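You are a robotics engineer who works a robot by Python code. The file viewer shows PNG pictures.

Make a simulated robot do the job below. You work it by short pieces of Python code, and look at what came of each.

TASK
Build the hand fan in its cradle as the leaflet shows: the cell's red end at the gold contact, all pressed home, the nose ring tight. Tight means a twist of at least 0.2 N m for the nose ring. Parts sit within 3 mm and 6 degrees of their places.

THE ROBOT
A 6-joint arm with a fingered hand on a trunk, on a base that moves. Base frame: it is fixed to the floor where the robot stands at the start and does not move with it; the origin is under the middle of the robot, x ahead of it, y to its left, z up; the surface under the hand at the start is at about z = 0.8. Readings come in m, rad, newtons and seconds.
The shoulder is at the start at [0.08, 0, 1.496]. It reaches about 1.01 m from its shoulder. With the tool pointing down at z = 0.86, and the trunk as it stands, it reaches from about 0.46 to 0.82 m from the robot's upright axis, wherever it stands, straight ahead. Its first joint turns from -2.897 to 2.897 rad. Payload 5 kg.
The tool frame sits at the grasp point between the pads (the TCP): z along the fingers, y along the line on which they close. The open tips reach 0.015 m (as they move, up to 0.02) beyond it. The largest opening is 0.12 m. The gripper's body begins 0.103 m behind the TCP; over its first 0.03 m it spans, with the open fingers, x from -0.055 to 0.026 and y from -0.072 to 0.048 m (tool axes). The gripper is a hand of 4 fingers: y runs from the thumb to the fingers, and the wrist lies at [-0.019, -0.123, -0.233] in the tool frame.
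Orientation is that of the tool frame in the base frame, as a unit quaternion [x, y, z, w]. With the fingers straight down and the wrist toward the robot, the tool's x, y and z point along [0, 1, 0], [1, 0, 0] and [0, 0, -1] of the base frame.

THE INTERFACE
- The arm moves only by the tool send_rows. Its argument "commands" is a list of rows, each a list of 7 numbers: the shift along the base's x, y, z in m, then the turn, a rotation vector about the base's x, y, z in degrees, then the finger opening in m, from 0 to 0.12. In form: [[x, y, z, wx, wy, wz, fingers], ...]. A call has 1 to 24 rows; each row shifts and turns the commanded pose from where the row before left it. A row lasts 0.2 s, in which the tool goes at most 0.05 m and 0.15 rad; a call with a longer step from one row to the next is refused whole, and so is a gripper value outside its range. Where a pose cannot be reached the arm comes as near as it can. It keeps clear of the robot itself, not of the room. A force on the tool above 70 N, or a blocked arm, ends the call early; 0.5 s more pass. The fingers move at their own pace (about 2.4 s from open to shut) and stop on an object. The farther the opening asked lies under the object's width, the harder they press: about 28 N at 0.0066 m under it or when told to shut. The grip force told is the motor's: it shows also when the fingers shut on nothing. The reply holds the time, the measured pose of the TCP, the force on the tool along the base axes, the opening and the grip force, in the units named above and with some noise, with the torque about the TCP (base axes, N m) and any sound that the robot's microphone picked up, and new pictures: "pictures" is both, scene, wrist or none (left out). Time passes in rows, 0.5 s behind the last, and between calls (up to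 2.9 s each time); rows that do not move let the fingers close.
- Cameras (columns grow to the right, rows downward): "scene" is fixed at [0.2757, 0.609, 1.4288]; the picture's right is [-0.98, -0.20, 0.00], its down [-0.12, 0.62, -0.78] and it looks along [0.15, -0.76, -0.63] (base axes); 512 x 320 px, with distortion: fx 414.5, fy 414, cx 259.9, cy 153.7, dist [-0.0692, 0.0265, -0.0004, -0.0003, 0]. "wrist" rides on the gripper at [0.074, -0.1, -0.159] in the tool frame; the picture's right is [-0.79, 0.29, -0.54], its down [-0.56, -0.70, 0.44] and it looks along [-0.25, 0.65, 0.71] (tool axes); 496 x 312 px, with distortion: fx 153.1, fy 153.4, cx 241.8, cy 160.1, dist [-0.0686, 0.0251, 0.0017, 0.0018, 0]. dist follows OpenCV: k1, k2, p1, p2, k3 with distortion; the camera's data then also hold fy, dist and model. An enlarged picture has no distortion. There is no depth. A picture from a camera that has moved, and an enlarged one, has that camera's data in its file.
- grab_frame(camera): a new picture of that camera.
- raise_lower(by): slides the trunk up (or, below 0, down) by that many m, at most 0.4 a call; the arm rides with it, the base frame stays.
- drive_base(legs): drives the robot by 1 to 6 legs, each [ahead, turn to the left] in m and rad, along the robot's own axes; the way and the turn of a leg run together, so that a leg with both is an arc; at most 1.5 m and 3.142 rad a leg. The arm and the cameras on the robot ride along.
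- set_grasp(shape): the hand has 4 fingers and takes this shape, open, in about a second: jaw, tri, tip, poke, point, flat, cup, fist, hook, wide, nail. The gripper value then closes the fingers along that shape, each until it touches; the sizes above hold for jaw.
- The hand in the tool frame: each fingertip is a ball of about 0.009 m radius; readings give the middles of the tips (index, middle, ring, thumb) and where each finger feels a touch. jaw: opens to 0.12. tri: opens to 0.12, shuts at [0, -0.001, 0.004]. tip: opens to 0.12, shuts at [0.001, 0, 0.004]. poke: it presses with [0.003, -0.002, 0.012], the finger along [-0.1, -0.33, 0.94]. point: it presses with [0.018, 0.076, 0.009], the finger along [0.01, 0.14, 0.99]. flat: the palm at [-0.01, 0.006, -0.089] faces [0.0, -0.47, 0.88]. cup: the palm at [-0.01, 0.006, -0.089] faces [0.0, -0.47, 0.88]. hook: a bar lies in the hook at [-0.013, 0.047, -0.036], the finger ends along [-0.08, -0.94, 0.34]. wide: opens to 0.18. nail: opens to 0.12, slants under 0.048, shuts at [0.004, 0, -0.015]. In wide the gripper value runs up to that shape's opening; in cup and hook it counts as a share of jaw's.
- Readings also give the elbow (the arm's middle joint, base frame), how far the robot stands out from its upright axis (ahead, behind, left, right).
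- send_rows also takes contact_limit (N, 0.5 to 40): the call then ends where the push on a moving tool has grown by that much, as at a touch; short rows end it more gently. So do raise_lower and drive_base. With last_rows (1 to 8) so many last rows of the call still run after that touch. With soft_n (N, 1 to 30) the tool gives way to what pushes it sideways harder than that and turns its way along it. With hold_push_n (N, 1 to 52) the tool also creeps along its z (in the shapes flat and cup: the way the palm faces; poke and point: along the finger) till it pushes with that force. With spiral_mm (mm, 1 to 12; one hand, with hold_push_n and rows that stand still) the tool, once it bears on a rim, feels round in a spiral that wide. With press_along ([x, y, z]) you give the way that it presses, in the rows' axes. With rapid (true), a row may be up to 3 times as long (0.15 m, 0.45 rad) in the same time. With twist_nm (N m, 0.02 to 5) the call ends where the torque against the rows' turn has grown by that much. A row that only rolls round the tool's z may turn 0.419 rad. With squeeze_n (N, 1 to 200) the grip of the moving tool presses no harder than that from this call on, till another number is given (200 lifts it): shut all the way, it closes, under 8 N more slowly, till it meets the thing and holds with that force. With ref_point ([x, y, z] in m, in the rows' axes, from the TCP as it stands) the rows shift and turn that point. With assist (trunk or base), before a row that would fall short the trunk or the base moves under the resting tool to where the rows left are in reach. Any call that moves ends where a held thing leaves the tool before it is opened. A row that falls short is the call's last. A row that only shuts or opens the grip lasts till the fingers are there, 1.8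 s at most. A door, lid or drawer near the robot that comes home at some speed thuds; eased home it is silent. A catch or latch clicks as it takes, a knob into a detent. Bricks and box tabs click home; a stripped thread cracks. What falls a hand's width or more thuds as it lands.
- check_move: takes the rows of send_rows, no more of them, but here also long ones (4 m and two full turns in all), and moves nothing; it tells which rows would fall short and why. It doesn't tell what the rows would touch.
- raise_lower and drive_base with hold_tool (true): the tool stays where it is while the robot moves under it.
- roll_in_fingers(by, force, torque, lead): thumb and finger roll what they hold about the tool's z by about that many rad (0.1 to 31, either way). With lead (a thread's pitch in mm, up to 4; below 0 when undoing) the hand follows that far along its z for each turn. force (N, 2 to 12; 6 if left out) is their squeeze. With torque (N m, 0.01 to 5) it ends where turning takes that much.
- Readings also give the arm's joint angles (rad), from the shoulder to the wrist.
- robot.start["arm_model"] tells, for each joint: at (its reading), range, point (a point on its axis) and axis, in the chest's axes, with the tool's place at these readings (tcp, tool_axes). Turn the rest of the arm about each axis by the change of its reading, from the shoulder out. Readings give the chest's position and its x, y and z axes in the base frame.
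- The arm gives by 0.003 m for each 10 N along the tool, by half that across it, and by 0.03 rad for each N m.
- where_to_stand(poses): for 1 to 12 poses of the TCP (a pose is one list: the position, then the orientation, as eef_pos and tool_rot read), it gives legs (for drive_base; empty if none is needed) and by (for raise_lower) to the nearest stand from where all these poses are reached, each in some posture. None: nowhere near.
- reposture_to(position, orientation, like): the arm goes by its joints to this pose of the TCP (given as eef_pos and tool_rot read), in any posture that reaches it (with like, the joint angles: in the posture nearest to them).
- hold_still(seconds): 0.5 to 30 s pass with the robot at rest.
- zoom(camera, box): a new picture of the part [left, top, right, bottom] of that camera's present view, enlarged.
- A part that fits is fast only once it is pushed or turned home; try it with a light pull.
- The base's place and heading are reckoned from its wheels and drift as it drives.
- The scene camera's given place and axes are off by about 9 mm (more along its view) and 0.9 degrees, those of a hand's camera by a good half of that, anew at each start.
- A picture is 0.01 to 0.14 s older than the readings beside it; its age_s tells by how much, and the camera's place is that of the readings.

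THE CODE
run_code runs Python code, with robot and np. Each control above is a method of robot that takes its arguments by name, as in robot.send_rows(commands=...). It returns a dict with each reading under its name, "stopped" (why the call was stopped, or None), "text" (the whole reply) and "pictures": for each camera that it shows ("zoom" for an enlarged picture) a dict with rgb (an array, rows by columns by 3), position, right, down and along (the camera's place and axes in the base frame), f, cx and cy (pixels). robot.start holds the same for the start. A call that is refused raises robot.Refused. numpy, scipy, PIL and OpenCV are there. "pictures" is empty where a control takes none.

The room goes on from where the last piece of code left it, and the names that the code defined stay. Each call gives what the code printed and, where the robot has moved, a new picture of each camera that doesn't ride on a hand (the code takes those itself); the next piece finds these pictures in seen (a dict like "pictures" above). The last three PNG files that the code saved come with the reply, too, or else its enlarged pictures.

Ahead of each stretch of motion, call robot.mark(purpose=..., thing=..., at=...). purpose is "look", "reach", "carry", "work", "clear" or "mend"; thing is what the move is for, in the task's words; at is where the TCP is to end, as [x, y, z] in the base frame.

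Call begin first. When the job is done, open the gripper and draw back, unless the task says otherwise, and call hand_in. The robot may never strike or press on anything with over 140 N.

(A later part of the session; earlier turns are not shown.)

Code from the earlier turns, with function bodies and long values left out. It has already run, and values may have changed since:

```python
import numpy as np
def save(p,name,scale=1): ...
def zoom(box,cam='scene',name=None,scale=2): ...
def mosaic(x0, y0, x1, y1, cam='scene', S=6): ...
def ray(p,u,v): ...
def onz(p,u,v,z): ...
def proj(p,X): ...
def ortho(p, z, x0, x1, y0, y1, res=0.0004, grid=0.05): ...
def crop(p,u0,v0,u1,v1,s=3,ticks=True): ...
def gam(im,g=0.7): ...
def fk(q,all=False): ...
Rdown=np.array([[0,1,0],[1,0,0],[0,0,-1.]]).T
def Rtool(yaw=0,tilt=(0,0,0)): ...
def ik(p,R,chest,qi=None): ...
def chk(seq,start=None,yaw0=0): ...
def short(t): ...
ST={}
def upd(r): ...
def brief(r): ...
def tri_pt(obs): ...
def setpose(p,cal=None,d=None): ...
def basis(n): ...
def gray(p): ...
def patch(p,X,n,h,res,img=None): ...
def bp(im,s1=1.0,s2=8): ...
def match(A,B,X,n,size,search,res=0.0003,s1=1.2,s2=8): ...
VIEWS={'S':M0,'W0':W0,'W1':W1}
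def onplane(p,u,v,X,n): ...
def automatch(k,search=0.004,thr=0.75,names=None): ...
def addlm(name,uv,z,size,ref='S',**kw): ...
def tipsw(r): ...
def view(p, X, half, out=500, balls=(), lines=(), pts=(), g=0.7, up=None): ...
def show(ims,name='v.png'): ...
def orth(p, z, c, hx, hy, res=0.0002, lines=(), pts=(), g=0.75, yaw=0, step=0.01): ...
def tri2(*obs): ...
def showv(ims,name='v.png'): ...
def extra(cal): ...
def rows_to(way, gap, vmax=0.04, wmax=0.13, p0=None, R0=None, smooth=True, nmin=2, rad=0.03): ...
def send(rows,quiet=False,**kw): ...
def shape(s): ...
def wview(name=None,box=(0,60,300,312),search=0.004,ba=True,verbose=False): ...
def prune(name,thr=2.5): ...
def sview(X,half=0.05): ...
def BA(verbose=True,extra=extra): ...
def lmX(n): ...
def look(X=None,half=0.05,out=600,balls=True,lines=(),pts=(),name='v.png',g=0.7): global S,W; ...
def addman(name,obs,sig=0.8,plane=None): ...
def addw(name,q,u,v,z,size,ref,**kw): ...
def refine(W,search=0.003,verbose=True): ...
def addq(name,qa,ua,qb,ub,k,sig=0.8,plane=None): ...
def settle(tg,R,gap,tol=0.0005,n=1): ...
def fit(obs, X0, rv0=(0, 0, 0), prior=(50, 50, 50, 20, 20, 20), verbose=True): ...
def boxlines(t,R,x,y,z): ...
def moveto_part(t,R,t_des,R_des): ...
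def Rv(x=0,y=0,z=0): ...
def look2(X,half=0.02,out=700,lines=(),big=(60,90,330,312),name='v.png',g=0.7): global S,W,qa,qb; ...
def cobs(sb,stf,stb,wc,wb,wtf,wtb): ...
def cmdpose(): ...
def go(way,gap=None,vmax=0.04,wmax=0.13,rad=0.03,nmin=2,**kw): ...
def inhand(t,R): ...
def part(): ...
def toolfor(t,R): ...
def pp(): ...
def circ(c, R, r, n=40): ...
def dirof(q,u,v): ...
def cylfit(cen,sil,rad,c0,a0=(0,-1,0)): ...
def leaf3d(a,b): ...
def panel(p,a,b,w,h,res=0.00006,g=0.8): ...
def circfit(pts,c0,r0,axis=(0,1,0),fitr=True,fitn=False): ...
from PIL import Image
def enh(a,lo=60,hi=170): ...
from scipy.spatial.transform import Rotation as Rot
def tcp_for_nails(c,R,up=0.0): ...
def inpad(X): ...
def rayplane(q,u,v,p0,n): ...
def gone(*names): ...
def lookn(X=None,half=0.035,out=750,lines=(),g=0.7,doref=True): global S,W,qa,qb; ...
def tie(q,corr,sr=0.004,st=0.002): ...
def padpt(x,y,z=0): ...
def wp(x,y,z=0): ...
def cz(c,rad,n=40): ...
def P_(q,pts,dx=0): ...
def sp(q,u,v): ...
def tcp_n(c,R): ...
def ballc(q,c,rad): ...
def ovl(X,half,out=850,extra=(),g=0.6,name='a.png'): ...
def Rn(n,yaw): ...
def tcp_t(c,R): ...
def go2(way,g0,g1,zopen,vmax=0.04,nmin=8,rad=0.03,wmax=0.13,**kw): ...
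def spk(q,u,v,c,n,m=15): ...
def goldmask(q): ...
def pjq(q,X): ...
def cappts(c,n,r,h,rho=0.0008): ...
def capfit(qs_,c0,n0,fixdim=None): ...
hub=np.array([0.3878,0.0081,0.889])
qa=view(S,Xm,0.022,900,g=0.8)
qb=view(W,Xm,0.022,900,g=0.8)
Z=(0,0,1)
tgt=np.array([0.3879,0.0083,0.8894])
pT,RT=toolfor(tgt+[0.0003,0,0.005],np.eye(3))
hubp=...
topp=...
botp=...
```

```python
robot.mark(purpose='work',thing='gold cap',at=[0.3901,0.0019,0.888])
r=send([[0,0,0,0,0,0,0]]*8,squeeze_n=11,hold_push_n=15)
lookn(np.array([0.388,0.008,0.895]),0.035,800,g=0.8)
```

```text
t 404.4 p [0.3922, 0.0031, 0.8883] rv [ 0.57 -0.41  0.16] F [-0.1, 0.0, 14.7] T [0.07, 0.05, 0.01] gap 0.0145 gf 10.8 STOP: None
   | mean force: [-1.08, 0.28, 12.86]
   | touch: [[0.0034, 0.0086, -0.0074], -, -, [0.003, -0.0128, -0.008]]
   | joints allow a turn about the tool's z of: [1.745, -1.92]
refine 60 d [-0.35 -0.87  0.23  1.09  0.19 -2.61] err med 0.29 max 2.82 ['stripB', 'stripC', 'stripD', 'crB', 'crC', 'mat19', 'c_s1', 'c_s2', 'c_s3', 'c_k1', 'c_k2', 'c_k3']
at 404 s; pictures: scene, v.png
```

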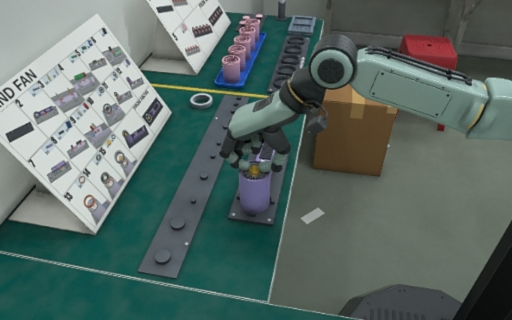

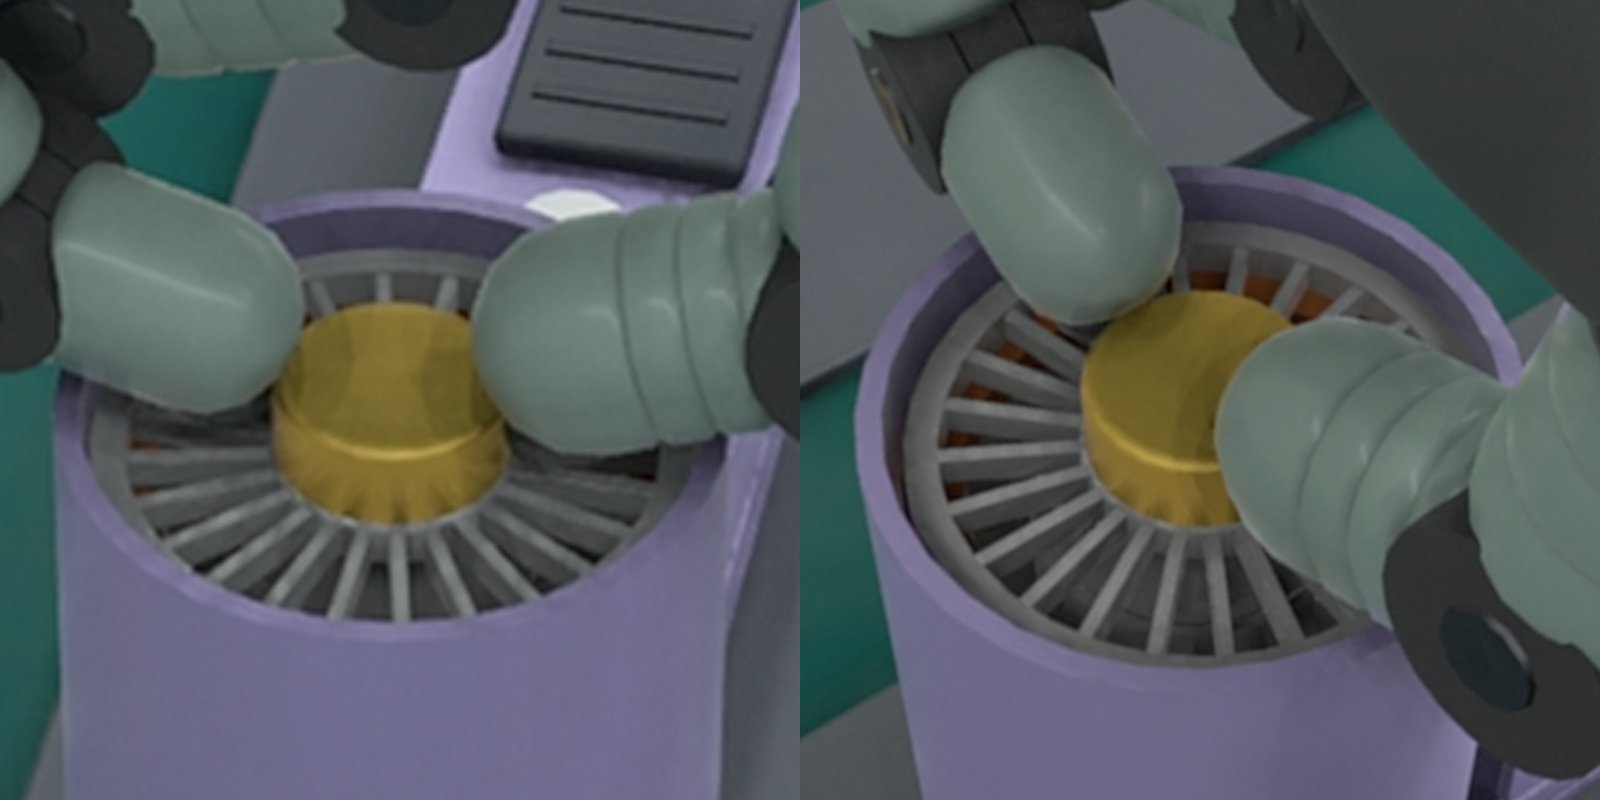

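```python
Xr=np.array([0.615,-0.345,0.806])
Sr=sview(Xr,0.07)
qa=view(Sr,Xr,0.055,700,g=0.7)
ims=[qa['rgb']]
cand=[]
for k,p in VIEWS.items():
    if k=='S': continue
    d=Xr-p['position']
    try:
        u=proj(p,Xr)
        H,Wd=p['rgb'].shape[:2]
        if 0<u[0]<Wd and 0<u[1]<H and d@p['along']>0: cand.append((np.linalg.norm(d),k))
    except Exception as e: print(k,e)
print(sorted(cand))
Image.fromarray(qa['rgb'].astype(np.uint8)).save('a.png')
z=robot.zoom(camera='scene',box=[20,150,140,235])
Image.fromarray(z['pictures']['zoom']['rgb']).resize((1024,724),Image.BICUBIC).save('b.png')
```

```text
[(np.float64(0.2936155161255423), 'W5'), (np.float64(0.2965005320432492), 'W18'), (np.float64(0.3122933213695505), 'W12'), (np.float64(0.312857339141595), 'W16'), (np.float64(0.3636288078518577), 'W8'), (np.float64(0.404577781597459), 'W14'), (np.float64(0.45793220541478546), 'W13'), (np.float64(0.4652405370118162), 'W6'), (np.float64(0.4662104295170801), 'W10'), (np.float64(0.487115921213089), 'W9'), (np.float64(0.4989623261123365), 'W17'), (np.float64(0.5043239194286756), 'W4'), (np.float64(0.5062884319754953), 'W7'), (np.float64(0.5219440585533371), 'W0'), (np.float64(0.5319292723730097), 'W15'), (np.float64(0.5329221265094892), 'W1'), (np.float64(0.5394678087712437), 'W11'), (np.float64(0.5741538935093398), 'W20')]
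at 404 s; pictures: a.png, b.png
```

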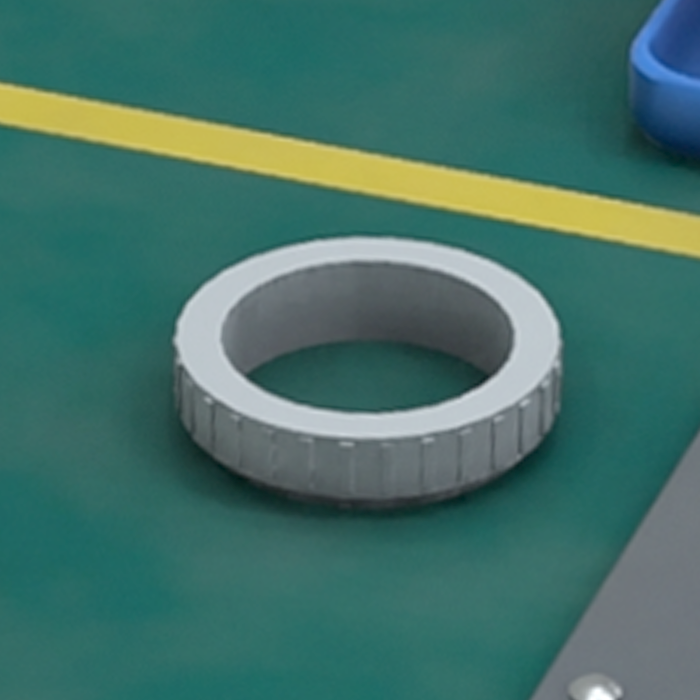

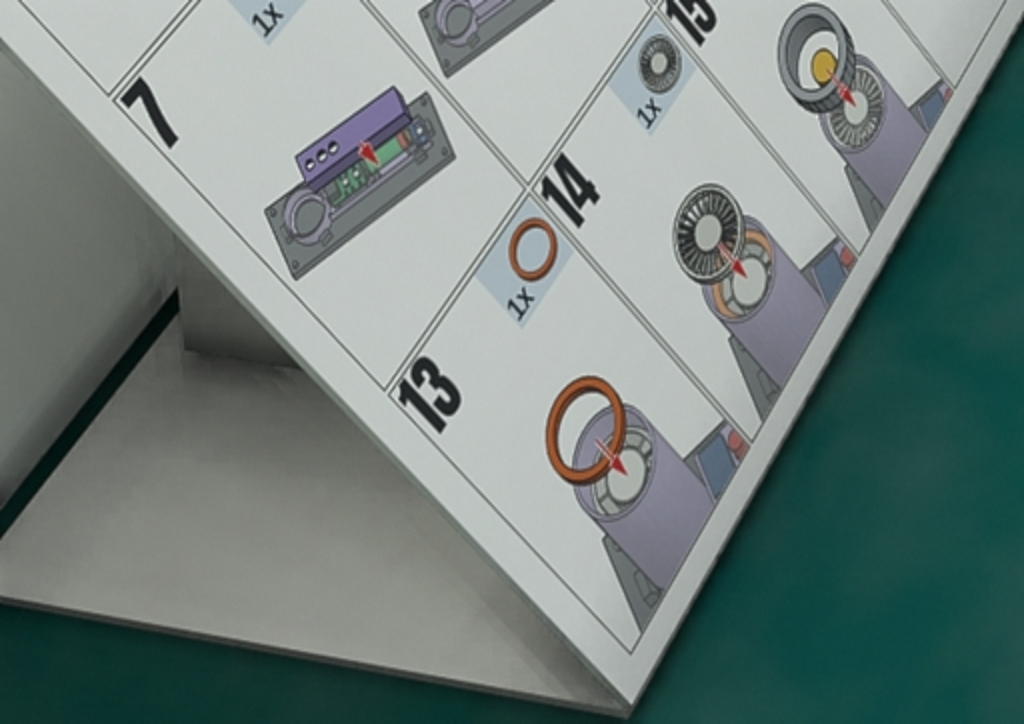

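```python
qs={k:view(VIEWS[k],Xr,0.05,600,g=0.7) for k in ['W5','W18','W12','W16','W8']}
qs['S']=view(Sr,Xr,0.05,600,g=0.7)
L=list(qs.values())
Image.fromarray(np.vstack([np.hstack([q['rgb'] for q in L[:3]]),np.hstack([q['rgb'] for q in L[3:]])]).astype(np.uint8)).save('a.png')
z=robot.zoom(camera='scene',box=[100,95,180,180])
Image.fromarray(z['pictures']['zoom']['rgb']).resize((1024,int(1024*z['pictures']['zoom']['rgb'].shape[0]/z['pictures']['zoom']['rgb'].shape[1])),Image.BICUBIC).save('b.png')
```

```text
at 404 s; pictures: a.png, b.png
```

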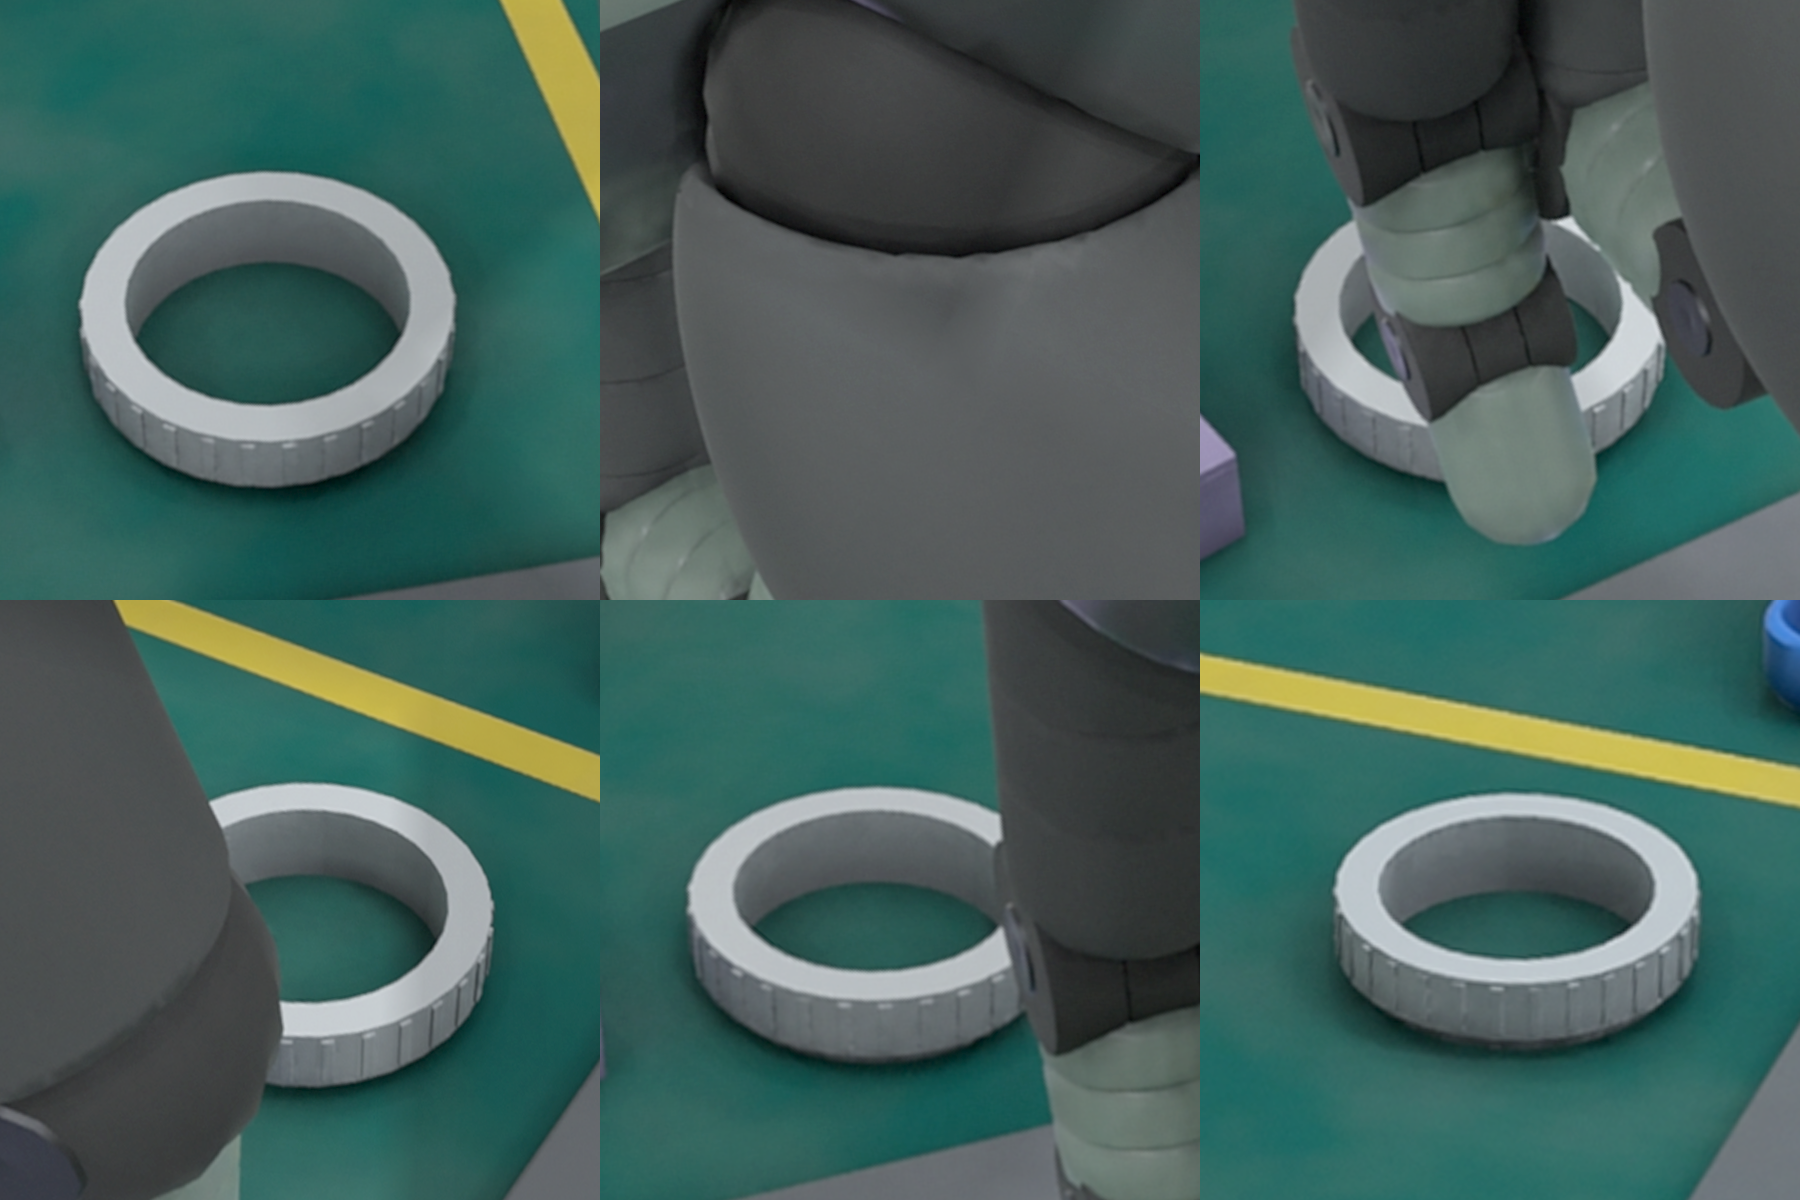

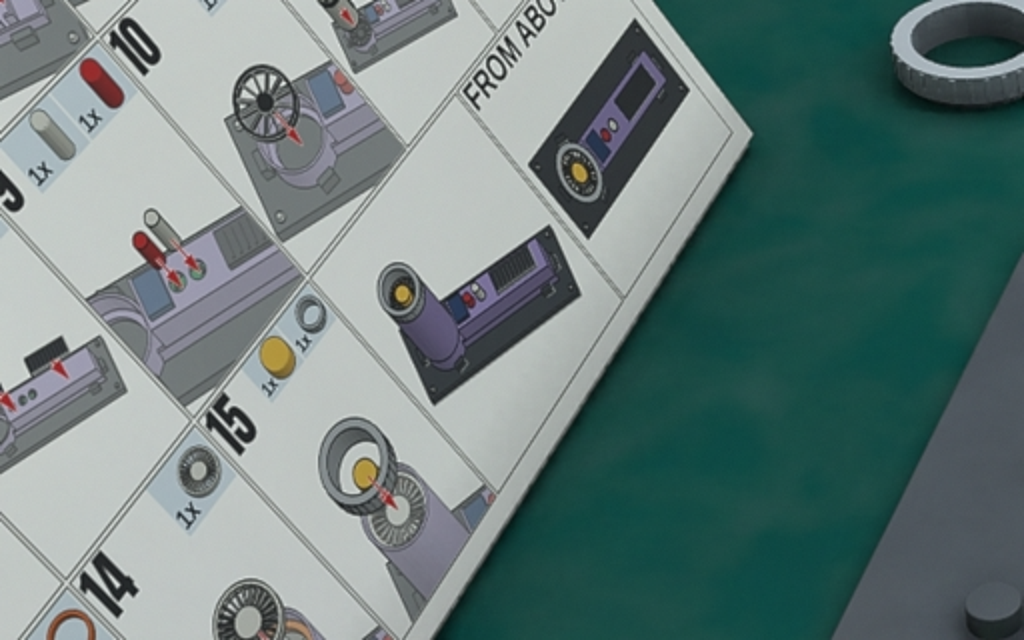

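```python
def PP(q,pts,dx=0,dy=0): return [(q,u-dx,v-dy) for u,v in pts]
inn=PP(qs['W5'],[(125,303),(160,232),(268,200),(375,232),(410,300),(375,368),(268,405),(160,370)])+PP(qs['S'],[(1379,886),(1420,835),(1516,816),(1615,837),(1655,887),(1615,937),(1516,959),(1420,937)],1200,600)+PP(qs['W8'],[(734,890),(775,833),(873,810),(970,833),(775,945),(873,970),(965,948)],600,600)+PP(qs['W16'],[(310,810),(410,840),(448,905),(410,970),(310,1002),(230,830)],0,600)
ci,ri,ni=circfit(inn,Xr+[0,0,0.01],23.5,Z,True,False)
outp=PP(qs['W5'],[(82,305),(135,210),(268,171),(400,210),(454,303),(400,398),(268,440),(135,400)])+PP(qs['S'],[(1336,887),(1390,820),(1516,794),(1645,821),(1698,888),(1645,955),(1516,983),(1390,955)],1200,600)+PP(qs['W8'],[(690,892),(745,817),(873,787),(745,968),(873,1000)],600,600)
co,ro,no=circfit(outp,ci,30.5,Z,True,False)
# lower edges
def zfor(q,u,v,rad,c):
    from scipy.optimize import brentq
    zs=np.linspace(0.79,0.82,301); out=[]
    d=dirof(q,u,v)
    e=[abs(np.linalg.norm((q['position']+d*(z-q['position'][2])/d[2]-c)[:2])-rad) for z in zs]
    return zs[int(np.argmin(e))],min(e)
print('inner bottom',zfor(qs['S'],316,291,ri*1e-3,ci),zfor(qs['W5'],268,262,ri*1e-3,ci),zfor(qs['W8'],273,282,ri*1e-3,ci))
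print('outer wall bottom',zfor(qs['S'],316,441,ro*1e-3,ci),zfor(qs['W5'],268,487,ro*1e-3,ci),zfor(qs['W8'],273,455,ro*1e-3,ci))
print('spigot bottom', [zfor(qs['S'],316,449,rr,ci) for rr in (0.026,0.027,0.028)])
```

```text
circ [ 0.6096 -0.3384  0.8138] r 22.65 n [ 0. -0.  1.] sd [0.07 0.06 0.06 0.03 0.   0.  ] rms 0.36
circ [ 0.6098 -0.3386  0.8136] r 29.91 n [-0. -0.  1.] sd [0.08 0.07 0.07 0.03 0.   0.  ] rms 0.22
inner bottom (np.float64(0.7988), np.float64(7.138799133665774e-06)) (np.float64(0.7989), np.float64(3.92244489626388e-05)) (np.float64(0.799), np.float64(6.711772432311733e-05))
outer wall bottom (np.float64(0.8025), np.float64(2.076276257087159e-05)) (np.float64(0.8025), np.float64(3.262848480201433e-05)) (np.float64(0.8031), np.float64(9.514147353575919e-06))
spigot bottom [(np.float64(0.7984), np.float64(6.210677307430523e-05)), (np.float64(0.7991), np.float64(2.1725020855282995e-05)), (np.float64(0.7997), np.float64(4.9275929634870486e-05))]
at 404 s; pictures: none, as the robot has not moved
```

```python
ringc=np.array([0.6097,-0.3385,0.8137])
p0,R0=cmdpose()
for yaw in (0,-15,-30,-45,15):
    Rg=Rv(0,0,yaw)@Rdown
    rows=[[0,0,0.04,0,0,0,0.03],[*(np.array([ringc[0],ringc[1],0.88])-p0-[0,0,0.04]),*np.degrees(Rot.from_matrix(Rg@R0.T).as_rotvec()),0.03],[0,0,-0.065,0,0,0,0.03]]
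    print(yaw,robot.check_move(commands=rows)['text'])
for nm,(u,v) in {'tray corner':(221,83),'tray c2':(237,87),'leaf':(170,108),'leaf2':(189,62)}.items():
    pass
q=view(sview([0.62,-0.38,0.8],0.16),[0.62,-0.38,0.8],0.15,900,lines=[cz(np.array([*ringc[:2],0.7985]),rr) for rr in (0.05,0.075,0.1)])
Image.fromarray(q['rgb'].astype(np.uint8)).save('a.png')
```

```text
0 would fall short: row 3 (row 3: the arm is stretched; short by 0.025 m and 0.0 rad; the last pose is in reach with the trunk moved by -0.15 m; with assist the robot looks for a place from which the rows are in reach)
fingertips at the last pose, as now bent (base frame): [[0.622, -0.334, 0.83], [0.607, -0.35, 0.883], [0.604, -0.372, 0.892], [0.588, -0.336, 0.832]]
-15 every row is in reach
fingertips at the last pose, as now bent (base frame): [[0.623, -0.338, 0.83], [0.604, -0.35, 0.883], [0.595, -0.37, 0.892], [0.59, -0.331, 0.832]]
-30 every row is in reach
fingertips at the last pose, as now bent (base frame): [[0.623, -0.342, 0.83], [0.601, -0.348, 0.883], [0.588, -0.366, 0.892], [0.592, -0.327, 0.832]]
-45 every row is in reach
fingertips at the last pose, as now bent (base frame): [[0.622, -0.346, 0.83], [0.599, -0.346, 0.883], [0.581, -0.359, 0.892], [0.596, -0.323, 0.832]]
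15 would fall short: row 3 (row 3: the arm is stretched; short by 0.063 m and 0.0 rad; the last pose is in reach with the trunk moved by -0.2 m; with assist the robot looks for a place from which the rows are in reach)
fingertips at the last pose, as now bent (base frame): [[0.62, -0.331, 0.83], [0.61, -0.35, 0.883], [0.612, -0.372, 0.892], [0.588, -0.341, 0.832]]
at 404 s; pictures: scene, a.png
```

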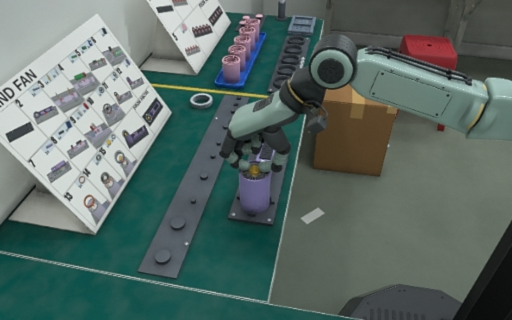

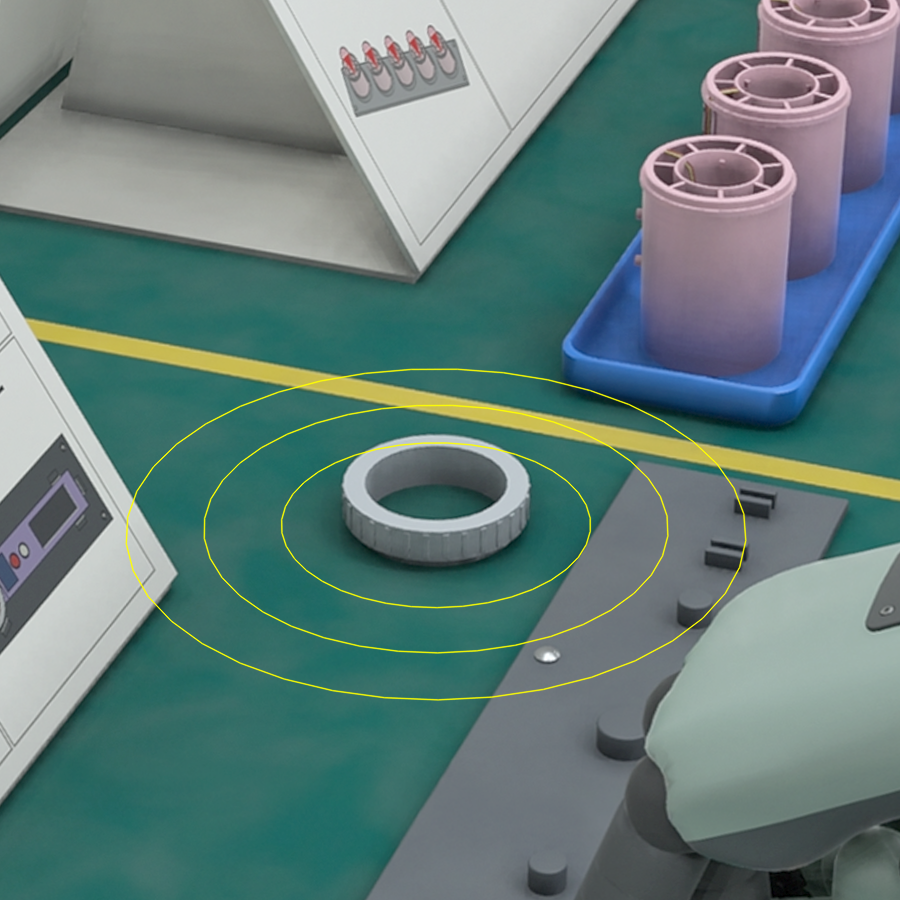

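```python
robot.mark(purpose='clear',thing='gold cap',at=[0.392,0.003,0.93])
r=send([[0,0,0.005,0,0,0,0.0],[0,0,0.0015,0,0,0,0.03],[0,0,0.001,0,0,0,0.03],[0,0,0.004,0,0,0,0.032],[0,0,0.012,0,0,0,0.034]],squeeze_n=8)
Rg=Rv(0,0,-30)@Rdown
if not r['stopped'] and abs(r['force'][2])<3:
    robot.mark(purpose='reach',thing='nose ring',at=[ringc[0],ringc[1],0.8155])
    r=go([[0.392,0.0,0.95],([0.58,-0.30,0.93],Rg),[ringc[0]-0.001,ringc[1],0.885],[ringc[0]-0.001,ringc[1],0.86]],gap=(0.034,0.085),vmax=0.045,rad=0.04)
    if not r['stopped']:
        r=shape('tri')
print(ST['r']['text'])
```

```text
t 405.9 p [0.3898, 0.0028, 0.9048] rv [ 0.57 -0.08  0.08] F [0.5, 0.0, -0.1] T [0.0, 0.02, 0.02] gap 0.0338 gf 0.1 STOP: None
   | joints allow a turn about the tool's z of: [1.571, -1.745]
t 409.2 p [0.6083, -0.3384, 0.8603] rv [  0.16   0.   -30.25] F [0.0, 0.0, -0.7] T [-0.04, 0.02, 0.02] gap 0.0854 gf 0.0 STOP: None
   | joints allow a turn about the tool's z of: [0.873, -0.524]
tri [[0.0113, 0.0689, 0.0042], [-0.0119, 0.0622, 0.005], [-0.0333, -0.0076, -0.0658], [0.0001, -0.0694, 0.0026]] 0.1092 [0.6084, -0.3382, 0.8601]
time_s: 410.1
eef_pos: [0.6084, -0.3382, 0.8601]
tool_rot: [0.867, 0.499, 0.001, -0.001]
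force: [-0.2, 0.0, 0.4]
ft_torque: [0.02, -0.04, 0.03]
finger_gap: 0.1092
grasp_force: 0.1
shape: tri
fingertips: [[0.0113, 0.0689, 0.0042], [-0.0119, 0.0622, 0.005], [-0.0333, -0.0076, -0.0658], [0.0001, -0.0694, 0.0026]]
joint angles: [0.524, 0.593, 0.0, 0.833, 0.0, -0.78, 0.007]
elbow: [0.2048, -0.1268, 1.1787]
trunk travel left (down, up): [-0.775, 0.065]
robot x, y, heading: [-0.1, -0.0028, 0.002]
stands out: [0.787, 0.296, 0.338, 0.409]
chest position: [-0.1006, 0.0002, 1.4957]
chest axes: [[1.0, 0.0022, -0.0001], [-0.0022, 1.0, 0.0001], [0.0001, -0.0001, 1.0]]
at 410 s; pictures: scene
```

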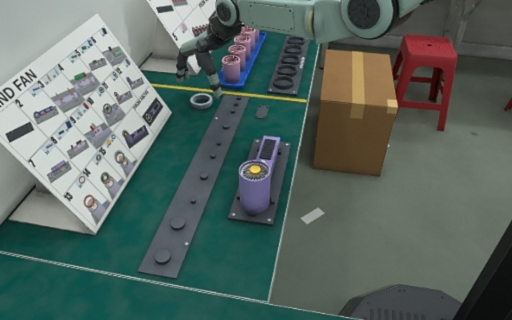

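```python
Sf=sview([0.40,-0.12,0.83],0.2)
q=view(Sf,[0.40,-0.11,0.83],(0.12,0.17),900)
Image.fromarray(q['rgb'].astype(np.uint8)).save('a.png')
lookn(ringc+[0,0,0.01],0.08,850)
```

```text
refine 7 d [ 0.88  0.52 -0.17  2.    1.22  2.11] err med 0.39 max 1.72 ['stripD']
at 433 s; pictures: a.png, v.png
```

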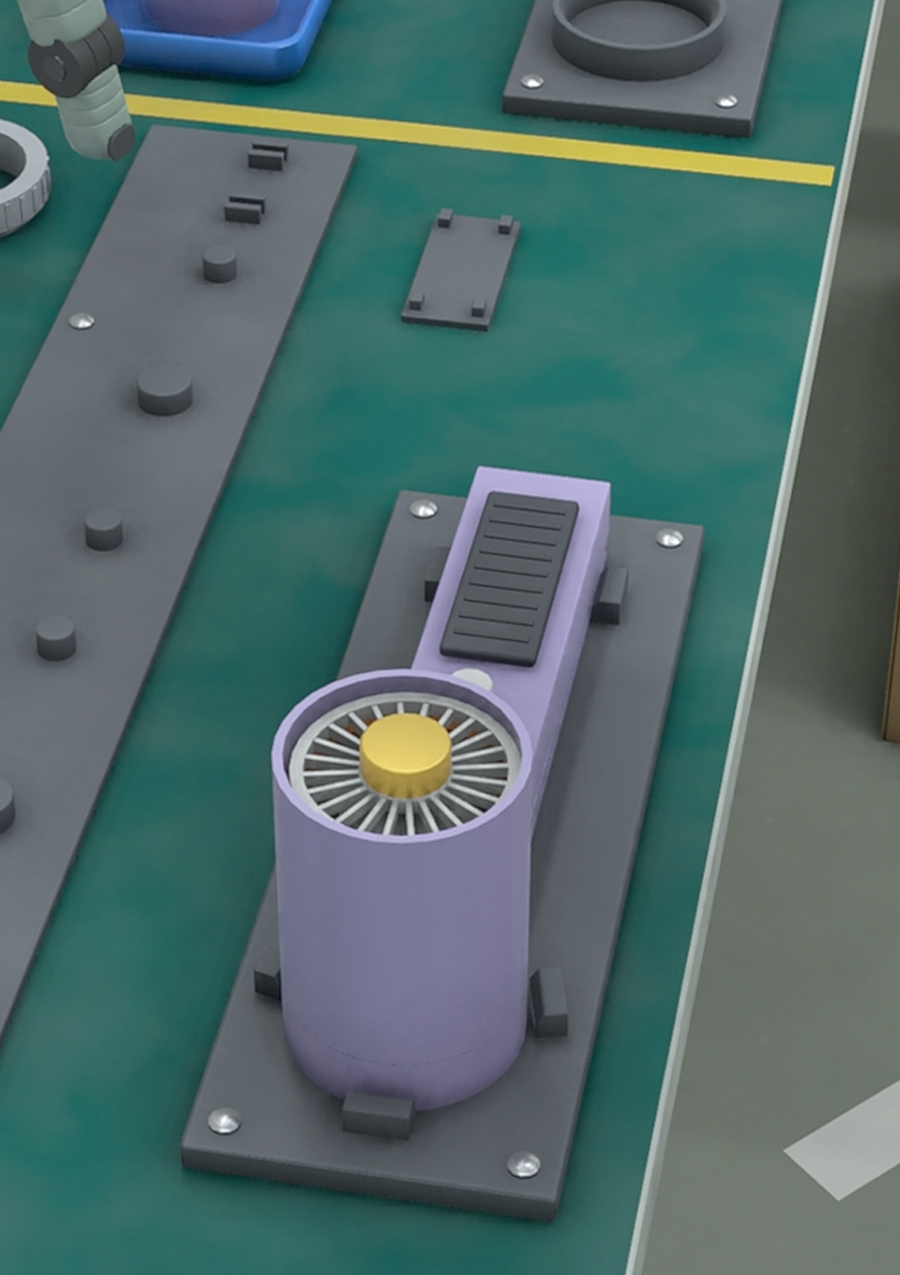

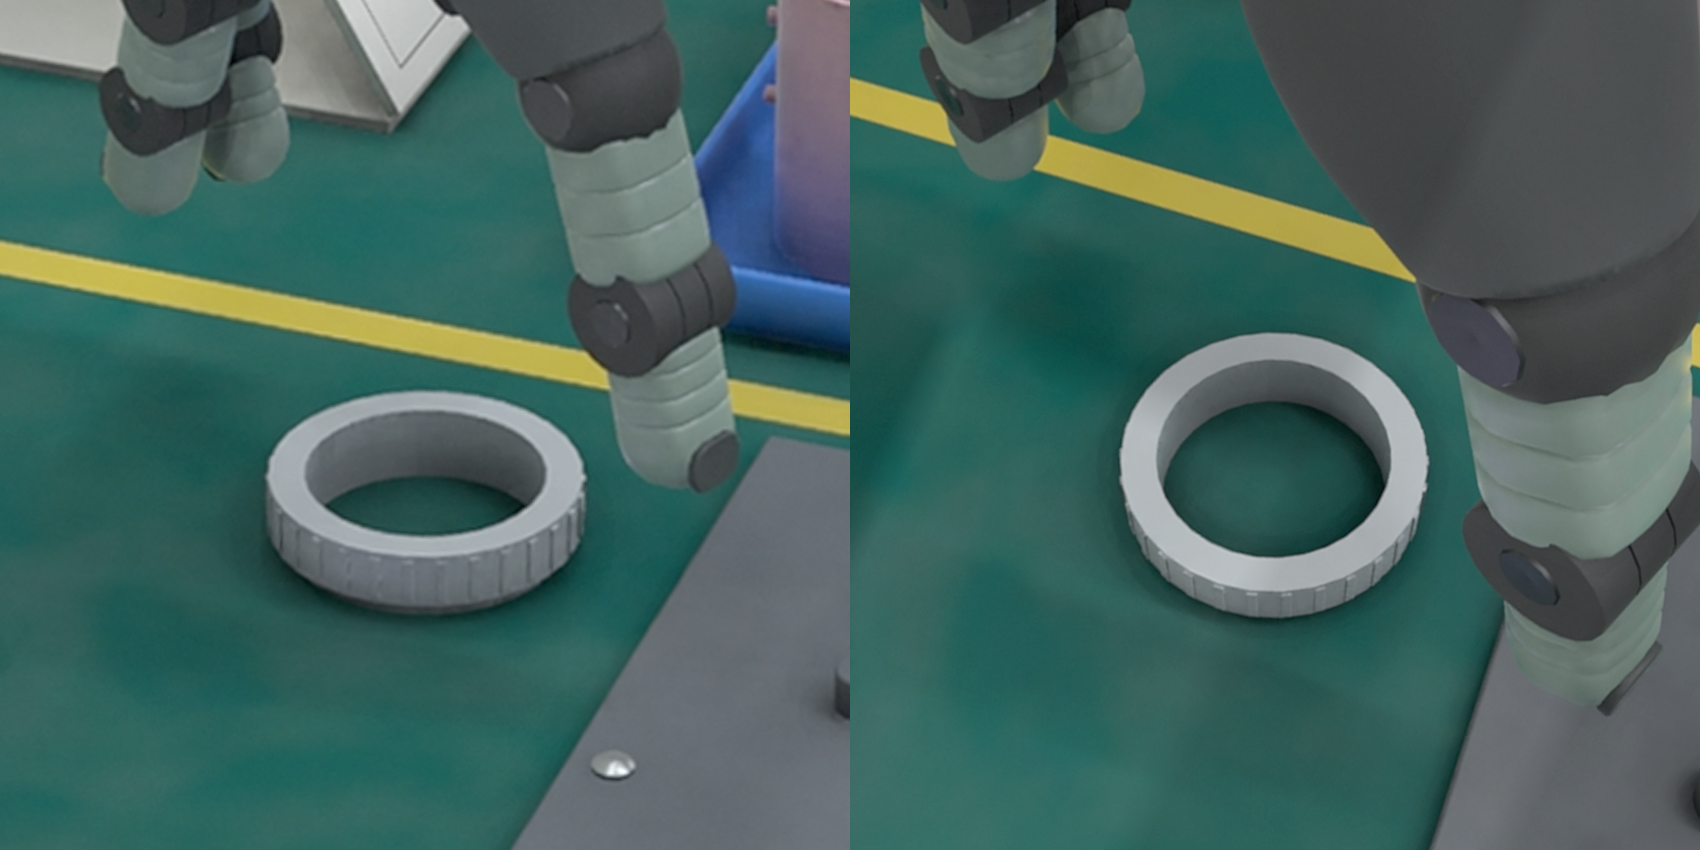

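```python
inn=P_(qa,[(305,472),(340,428),(425,410),(510,429),(546,473),(510,517),(425,536),(340,517)])+P_(qb,[(1157,458),(1190,388),(1274,359),(1357,388),(1391,458),(1357,528),(1274,557),(1190,528)],850)
ci,ri,ni=circfit(inn,ringc,22.7,Z,True,False)
tg=np.array([ci[0]+0.0009,ci[1]-0.0005,0.822])
r=go([tg+[0,0,0.015],tg],gap=(0.095,0.074),nmin=5,contact_limit=4,squeeze_n=12)
print(r['fingertips'])
lookn(ringc,0.05,850)
```

```text
circ [ 0.6101 -0.3391  0.813 ] r 22.86 n [-0. -0.  1.] sd [0.07 0.12 0.11 0.04 0.   0.  ] rms 0.17
t 437.5 p [0.6119, -0.3392, 0.8225] rv [  0.16   0.   -30.16] F [0.0, -0.3, -0.8] T [0.01, 0.02, 0.03] gap 0.0733 gf 0.0 STOP: None
   | joints allow a turn about the tool's z of: [0.524, -0.175]
[[0.011, 0.0462, 0.0048], [-0.0109, 0.0458, 0.0055], [-0.0327, -0.0077, -0.0652], [-0.0003, -0.0474, 0.0032]]
refine 4 d [-0.01  0.13 -0.47  2.96 -0.11  2.31] err med 0.50 max 0.68 ['stripD']
at 438 s; pictures: scene, v.png
```

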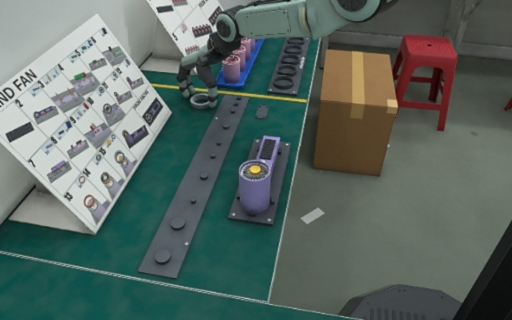

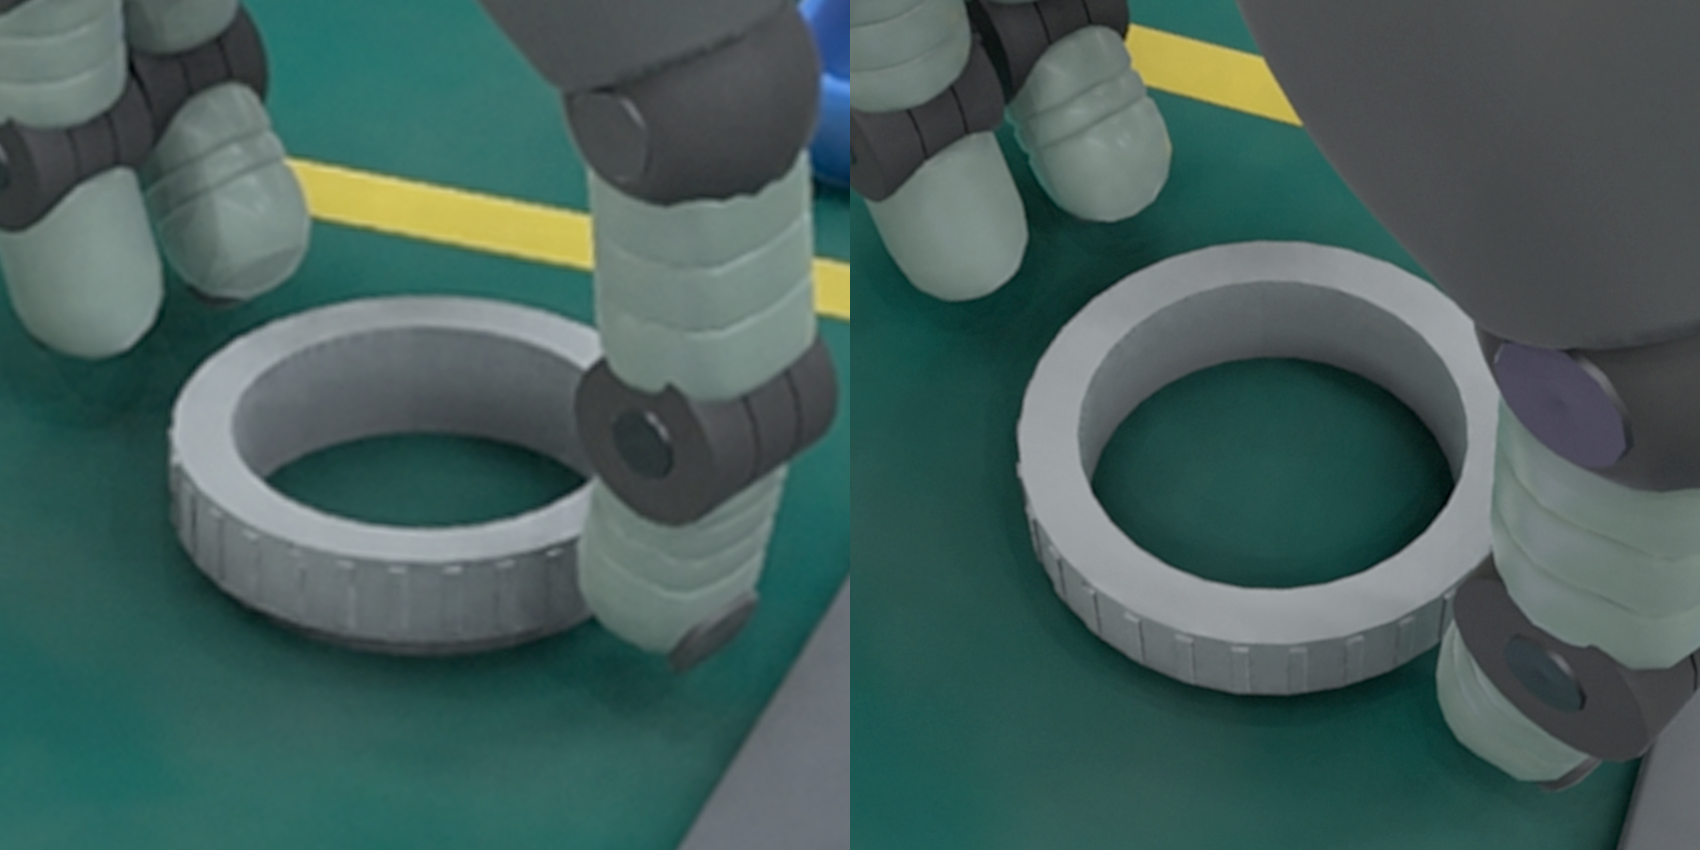

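```python
print('idx',tri2((qa,90,283),(qb,961-850,233)))
print('mid',tri2((qa,238,228),(qb,1105-850,157)))
print('th',tri2((qa,662,570),(qb,1521-850,697)))
print('nail',tri2((qa,680,672),(qb,1555-850,790)))
print(tipsw(ST['r']))
inn=P_(qa,[(233,428),(290,357),(425,327),(560,356),(290,498),(425,529),(560,499)])+P_(qb,[(1079,435),(1135,325),(1272,281),(1410,325),(1467,435),(1410,543),(1272,588),(1135,543)],850)
ci,ri,ni=circfit(inn,ringc,22.7,Z,True,False)
```

```text
idx (array([ 0.6572, -0.351 ,  0.8163]), np.float64(0.06))
mid (array([ 0.6463, -0.3711,  0.8152]), np.float64(0.16))
th (array([ 0.5718, -0.3125,  0.8172]), np.float64(0.68))
nail (array([ 0.5668, -0.3082,  0.8074]), np.float64(0.43))
[[ 0.6574 -0.3529  0.8177]
 [ 0.646  -0.3716  0.8169]
 [ 0.5888 -0.3638  0.8876]
 [ 0.5708 -0.3156  0.8193]]
circ [ 0.61   -0.3389  0.8133] r 22.74 n [ 0. -0.  1.] sd [0.08 0.15 0.12 0.04 0.   0.  ] rms 0.20
at 438 s; pictures: none, as the robot has not moved
```

```python
r=send([[-0.0013,-0.0006,-0.003,0,0,0,0.072],[-0.001,-0.0005,-0.0023,0,0,0,0.070],[-0.0003,-0.0002,-0.0012,0,0,0,0.068]],contact_limit=3,squeeze_n=12)
if not r['stopped']:
    r=send([[0,0,0,0,0,0,0.03]]*5,squeeze_n=12)
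print(r['fingertips'])
lookn(ringc,0.05,850)
```

```text
t 438.4 p [0.6097, -0.3403, 0.8178] rv [  0.16  -0.16 -30.15] F [0.3, 1.2, 0.2] T [-0.01, 0.02, 0.01] gap 0.0682 gf 0.1 STOP: None
   | joints allow a turn about the tool's z of: [0.524, -0.175]
t 440.3 p [0.6093, -0.34, 0.8175] rv [  0.16   0.   -30.25] F [-0.2, -1.0, 0.9] T [-0.02, 0.02, 0.0] gap 0.0501 gf 12.2 STOP: None
   | mean force: [0.08, 0.24, 0.21]
   | touch: [[0.0089, 0.028, 0.0051], [-0.0089, 0.028, 0.0049], -, [0.0002, -0.0292, 0.0033]]
   | joints allow a turn about the tool's z of: [0.524, -0.175]
[[0.0118, 0.0339, 0.0054], [-0.0109, 0.0339, 0.0045], [-0.0333, -0.0077, -0.0756], [-0.0004, -0.0357, 0.0024]]
refine 4 d [ 0.57 -0.7  -0.84  3.01 -0.19  3.79] err med 0.47 max 0.69 ['stripD']
at 440 s; pictures: scene, v.png
```

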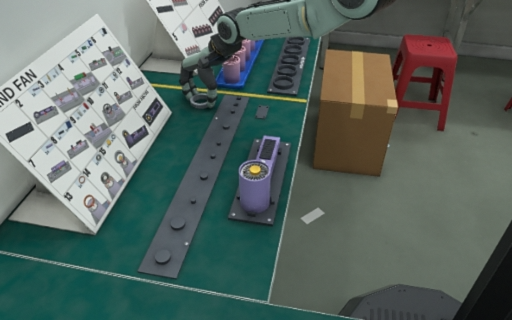

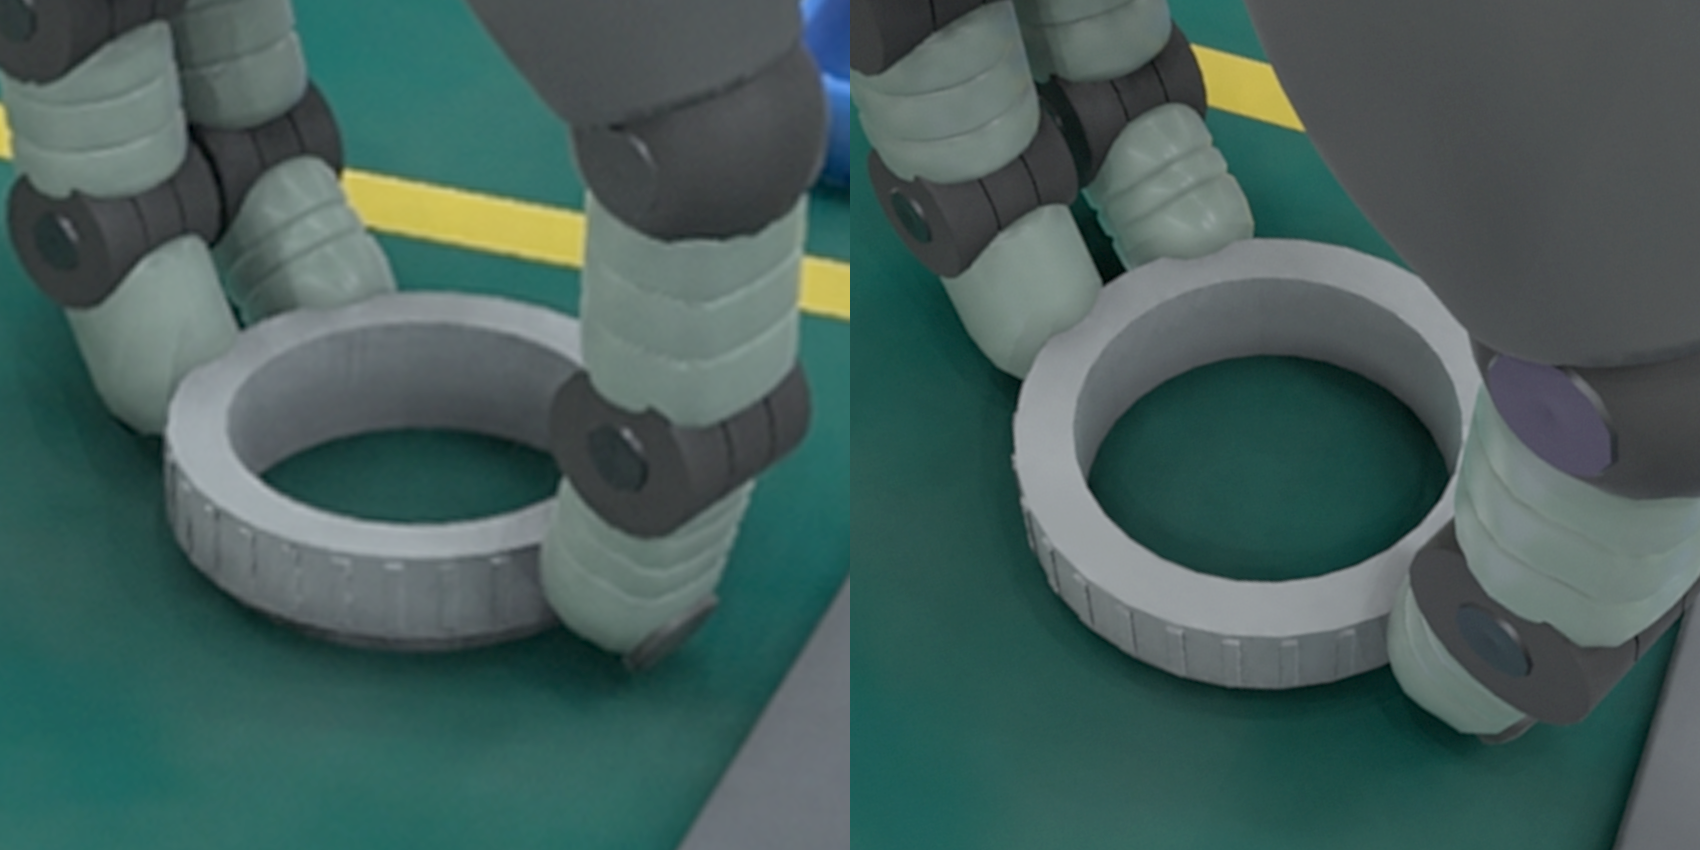

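```python
r=send([[0,0,0,0,0,0,0.03],[0,0,-0.0015,0,0,0,0.03],[0,0,-0.0015,0,0,0,0.03],[0,0,-0.0008,0,0,0,0.03]],squeeze_n=2,contact_limit=7)
r=send([[0,0,0,0,0,0,0.03]]*3,squeeze_n=12)
print(r['fingertips'])
lookn(ringc,0.05,850)
```

```text
t 441.6 p [0.6098, -0.3409, 0.8174] rv [  0.16  -0.16 -30.1 ] F [0.1, 1.1, 5.0] T [0.03, 0.0, 0.01] gap 0.0516 gf 2.3 STOP: None
   | touch: [[0.0095, 0.0282, 0.0054], [-0.0095, 0.0273, 0.005], -, [0.0004, -0.0309, 0.0048]]
   | joints allow a turn about the tool's z of: [0.524, -0.175]
t 442.5 p [0.6093, -0.3409, 0.817] rv [  0.25  -0.08 -30.1 ] F [-1.1, 2.1, 5.1] T [0.04, 0.0, 0.0] gap 0.0504 gf 12.6 STOP: None
   | mean force: [-0.52, 1.51, 5.13]
   | touch: [[0.0098, 0.0295, 0.006], [-0.0089, 0.0272, 0.0042], -, [0.0015, -0.0312, 0.0055]]
   | joints allow a turn about the tool's z of: [0.524, -0.175]
[[0.0118, 0.0339, 0.0053], [-0.0125, 0.033, 0.0039], [-0.0333, -0.0053, -0.0759], [0.0002, -0.0371, 0.0038]]
refine 4 d [ 0.53 -0.15 -1.67  2.41 -0.26  1.77] err med 0.44 max 0.66 ['stripD']
at 443 s; pictures: scene, v.png
```

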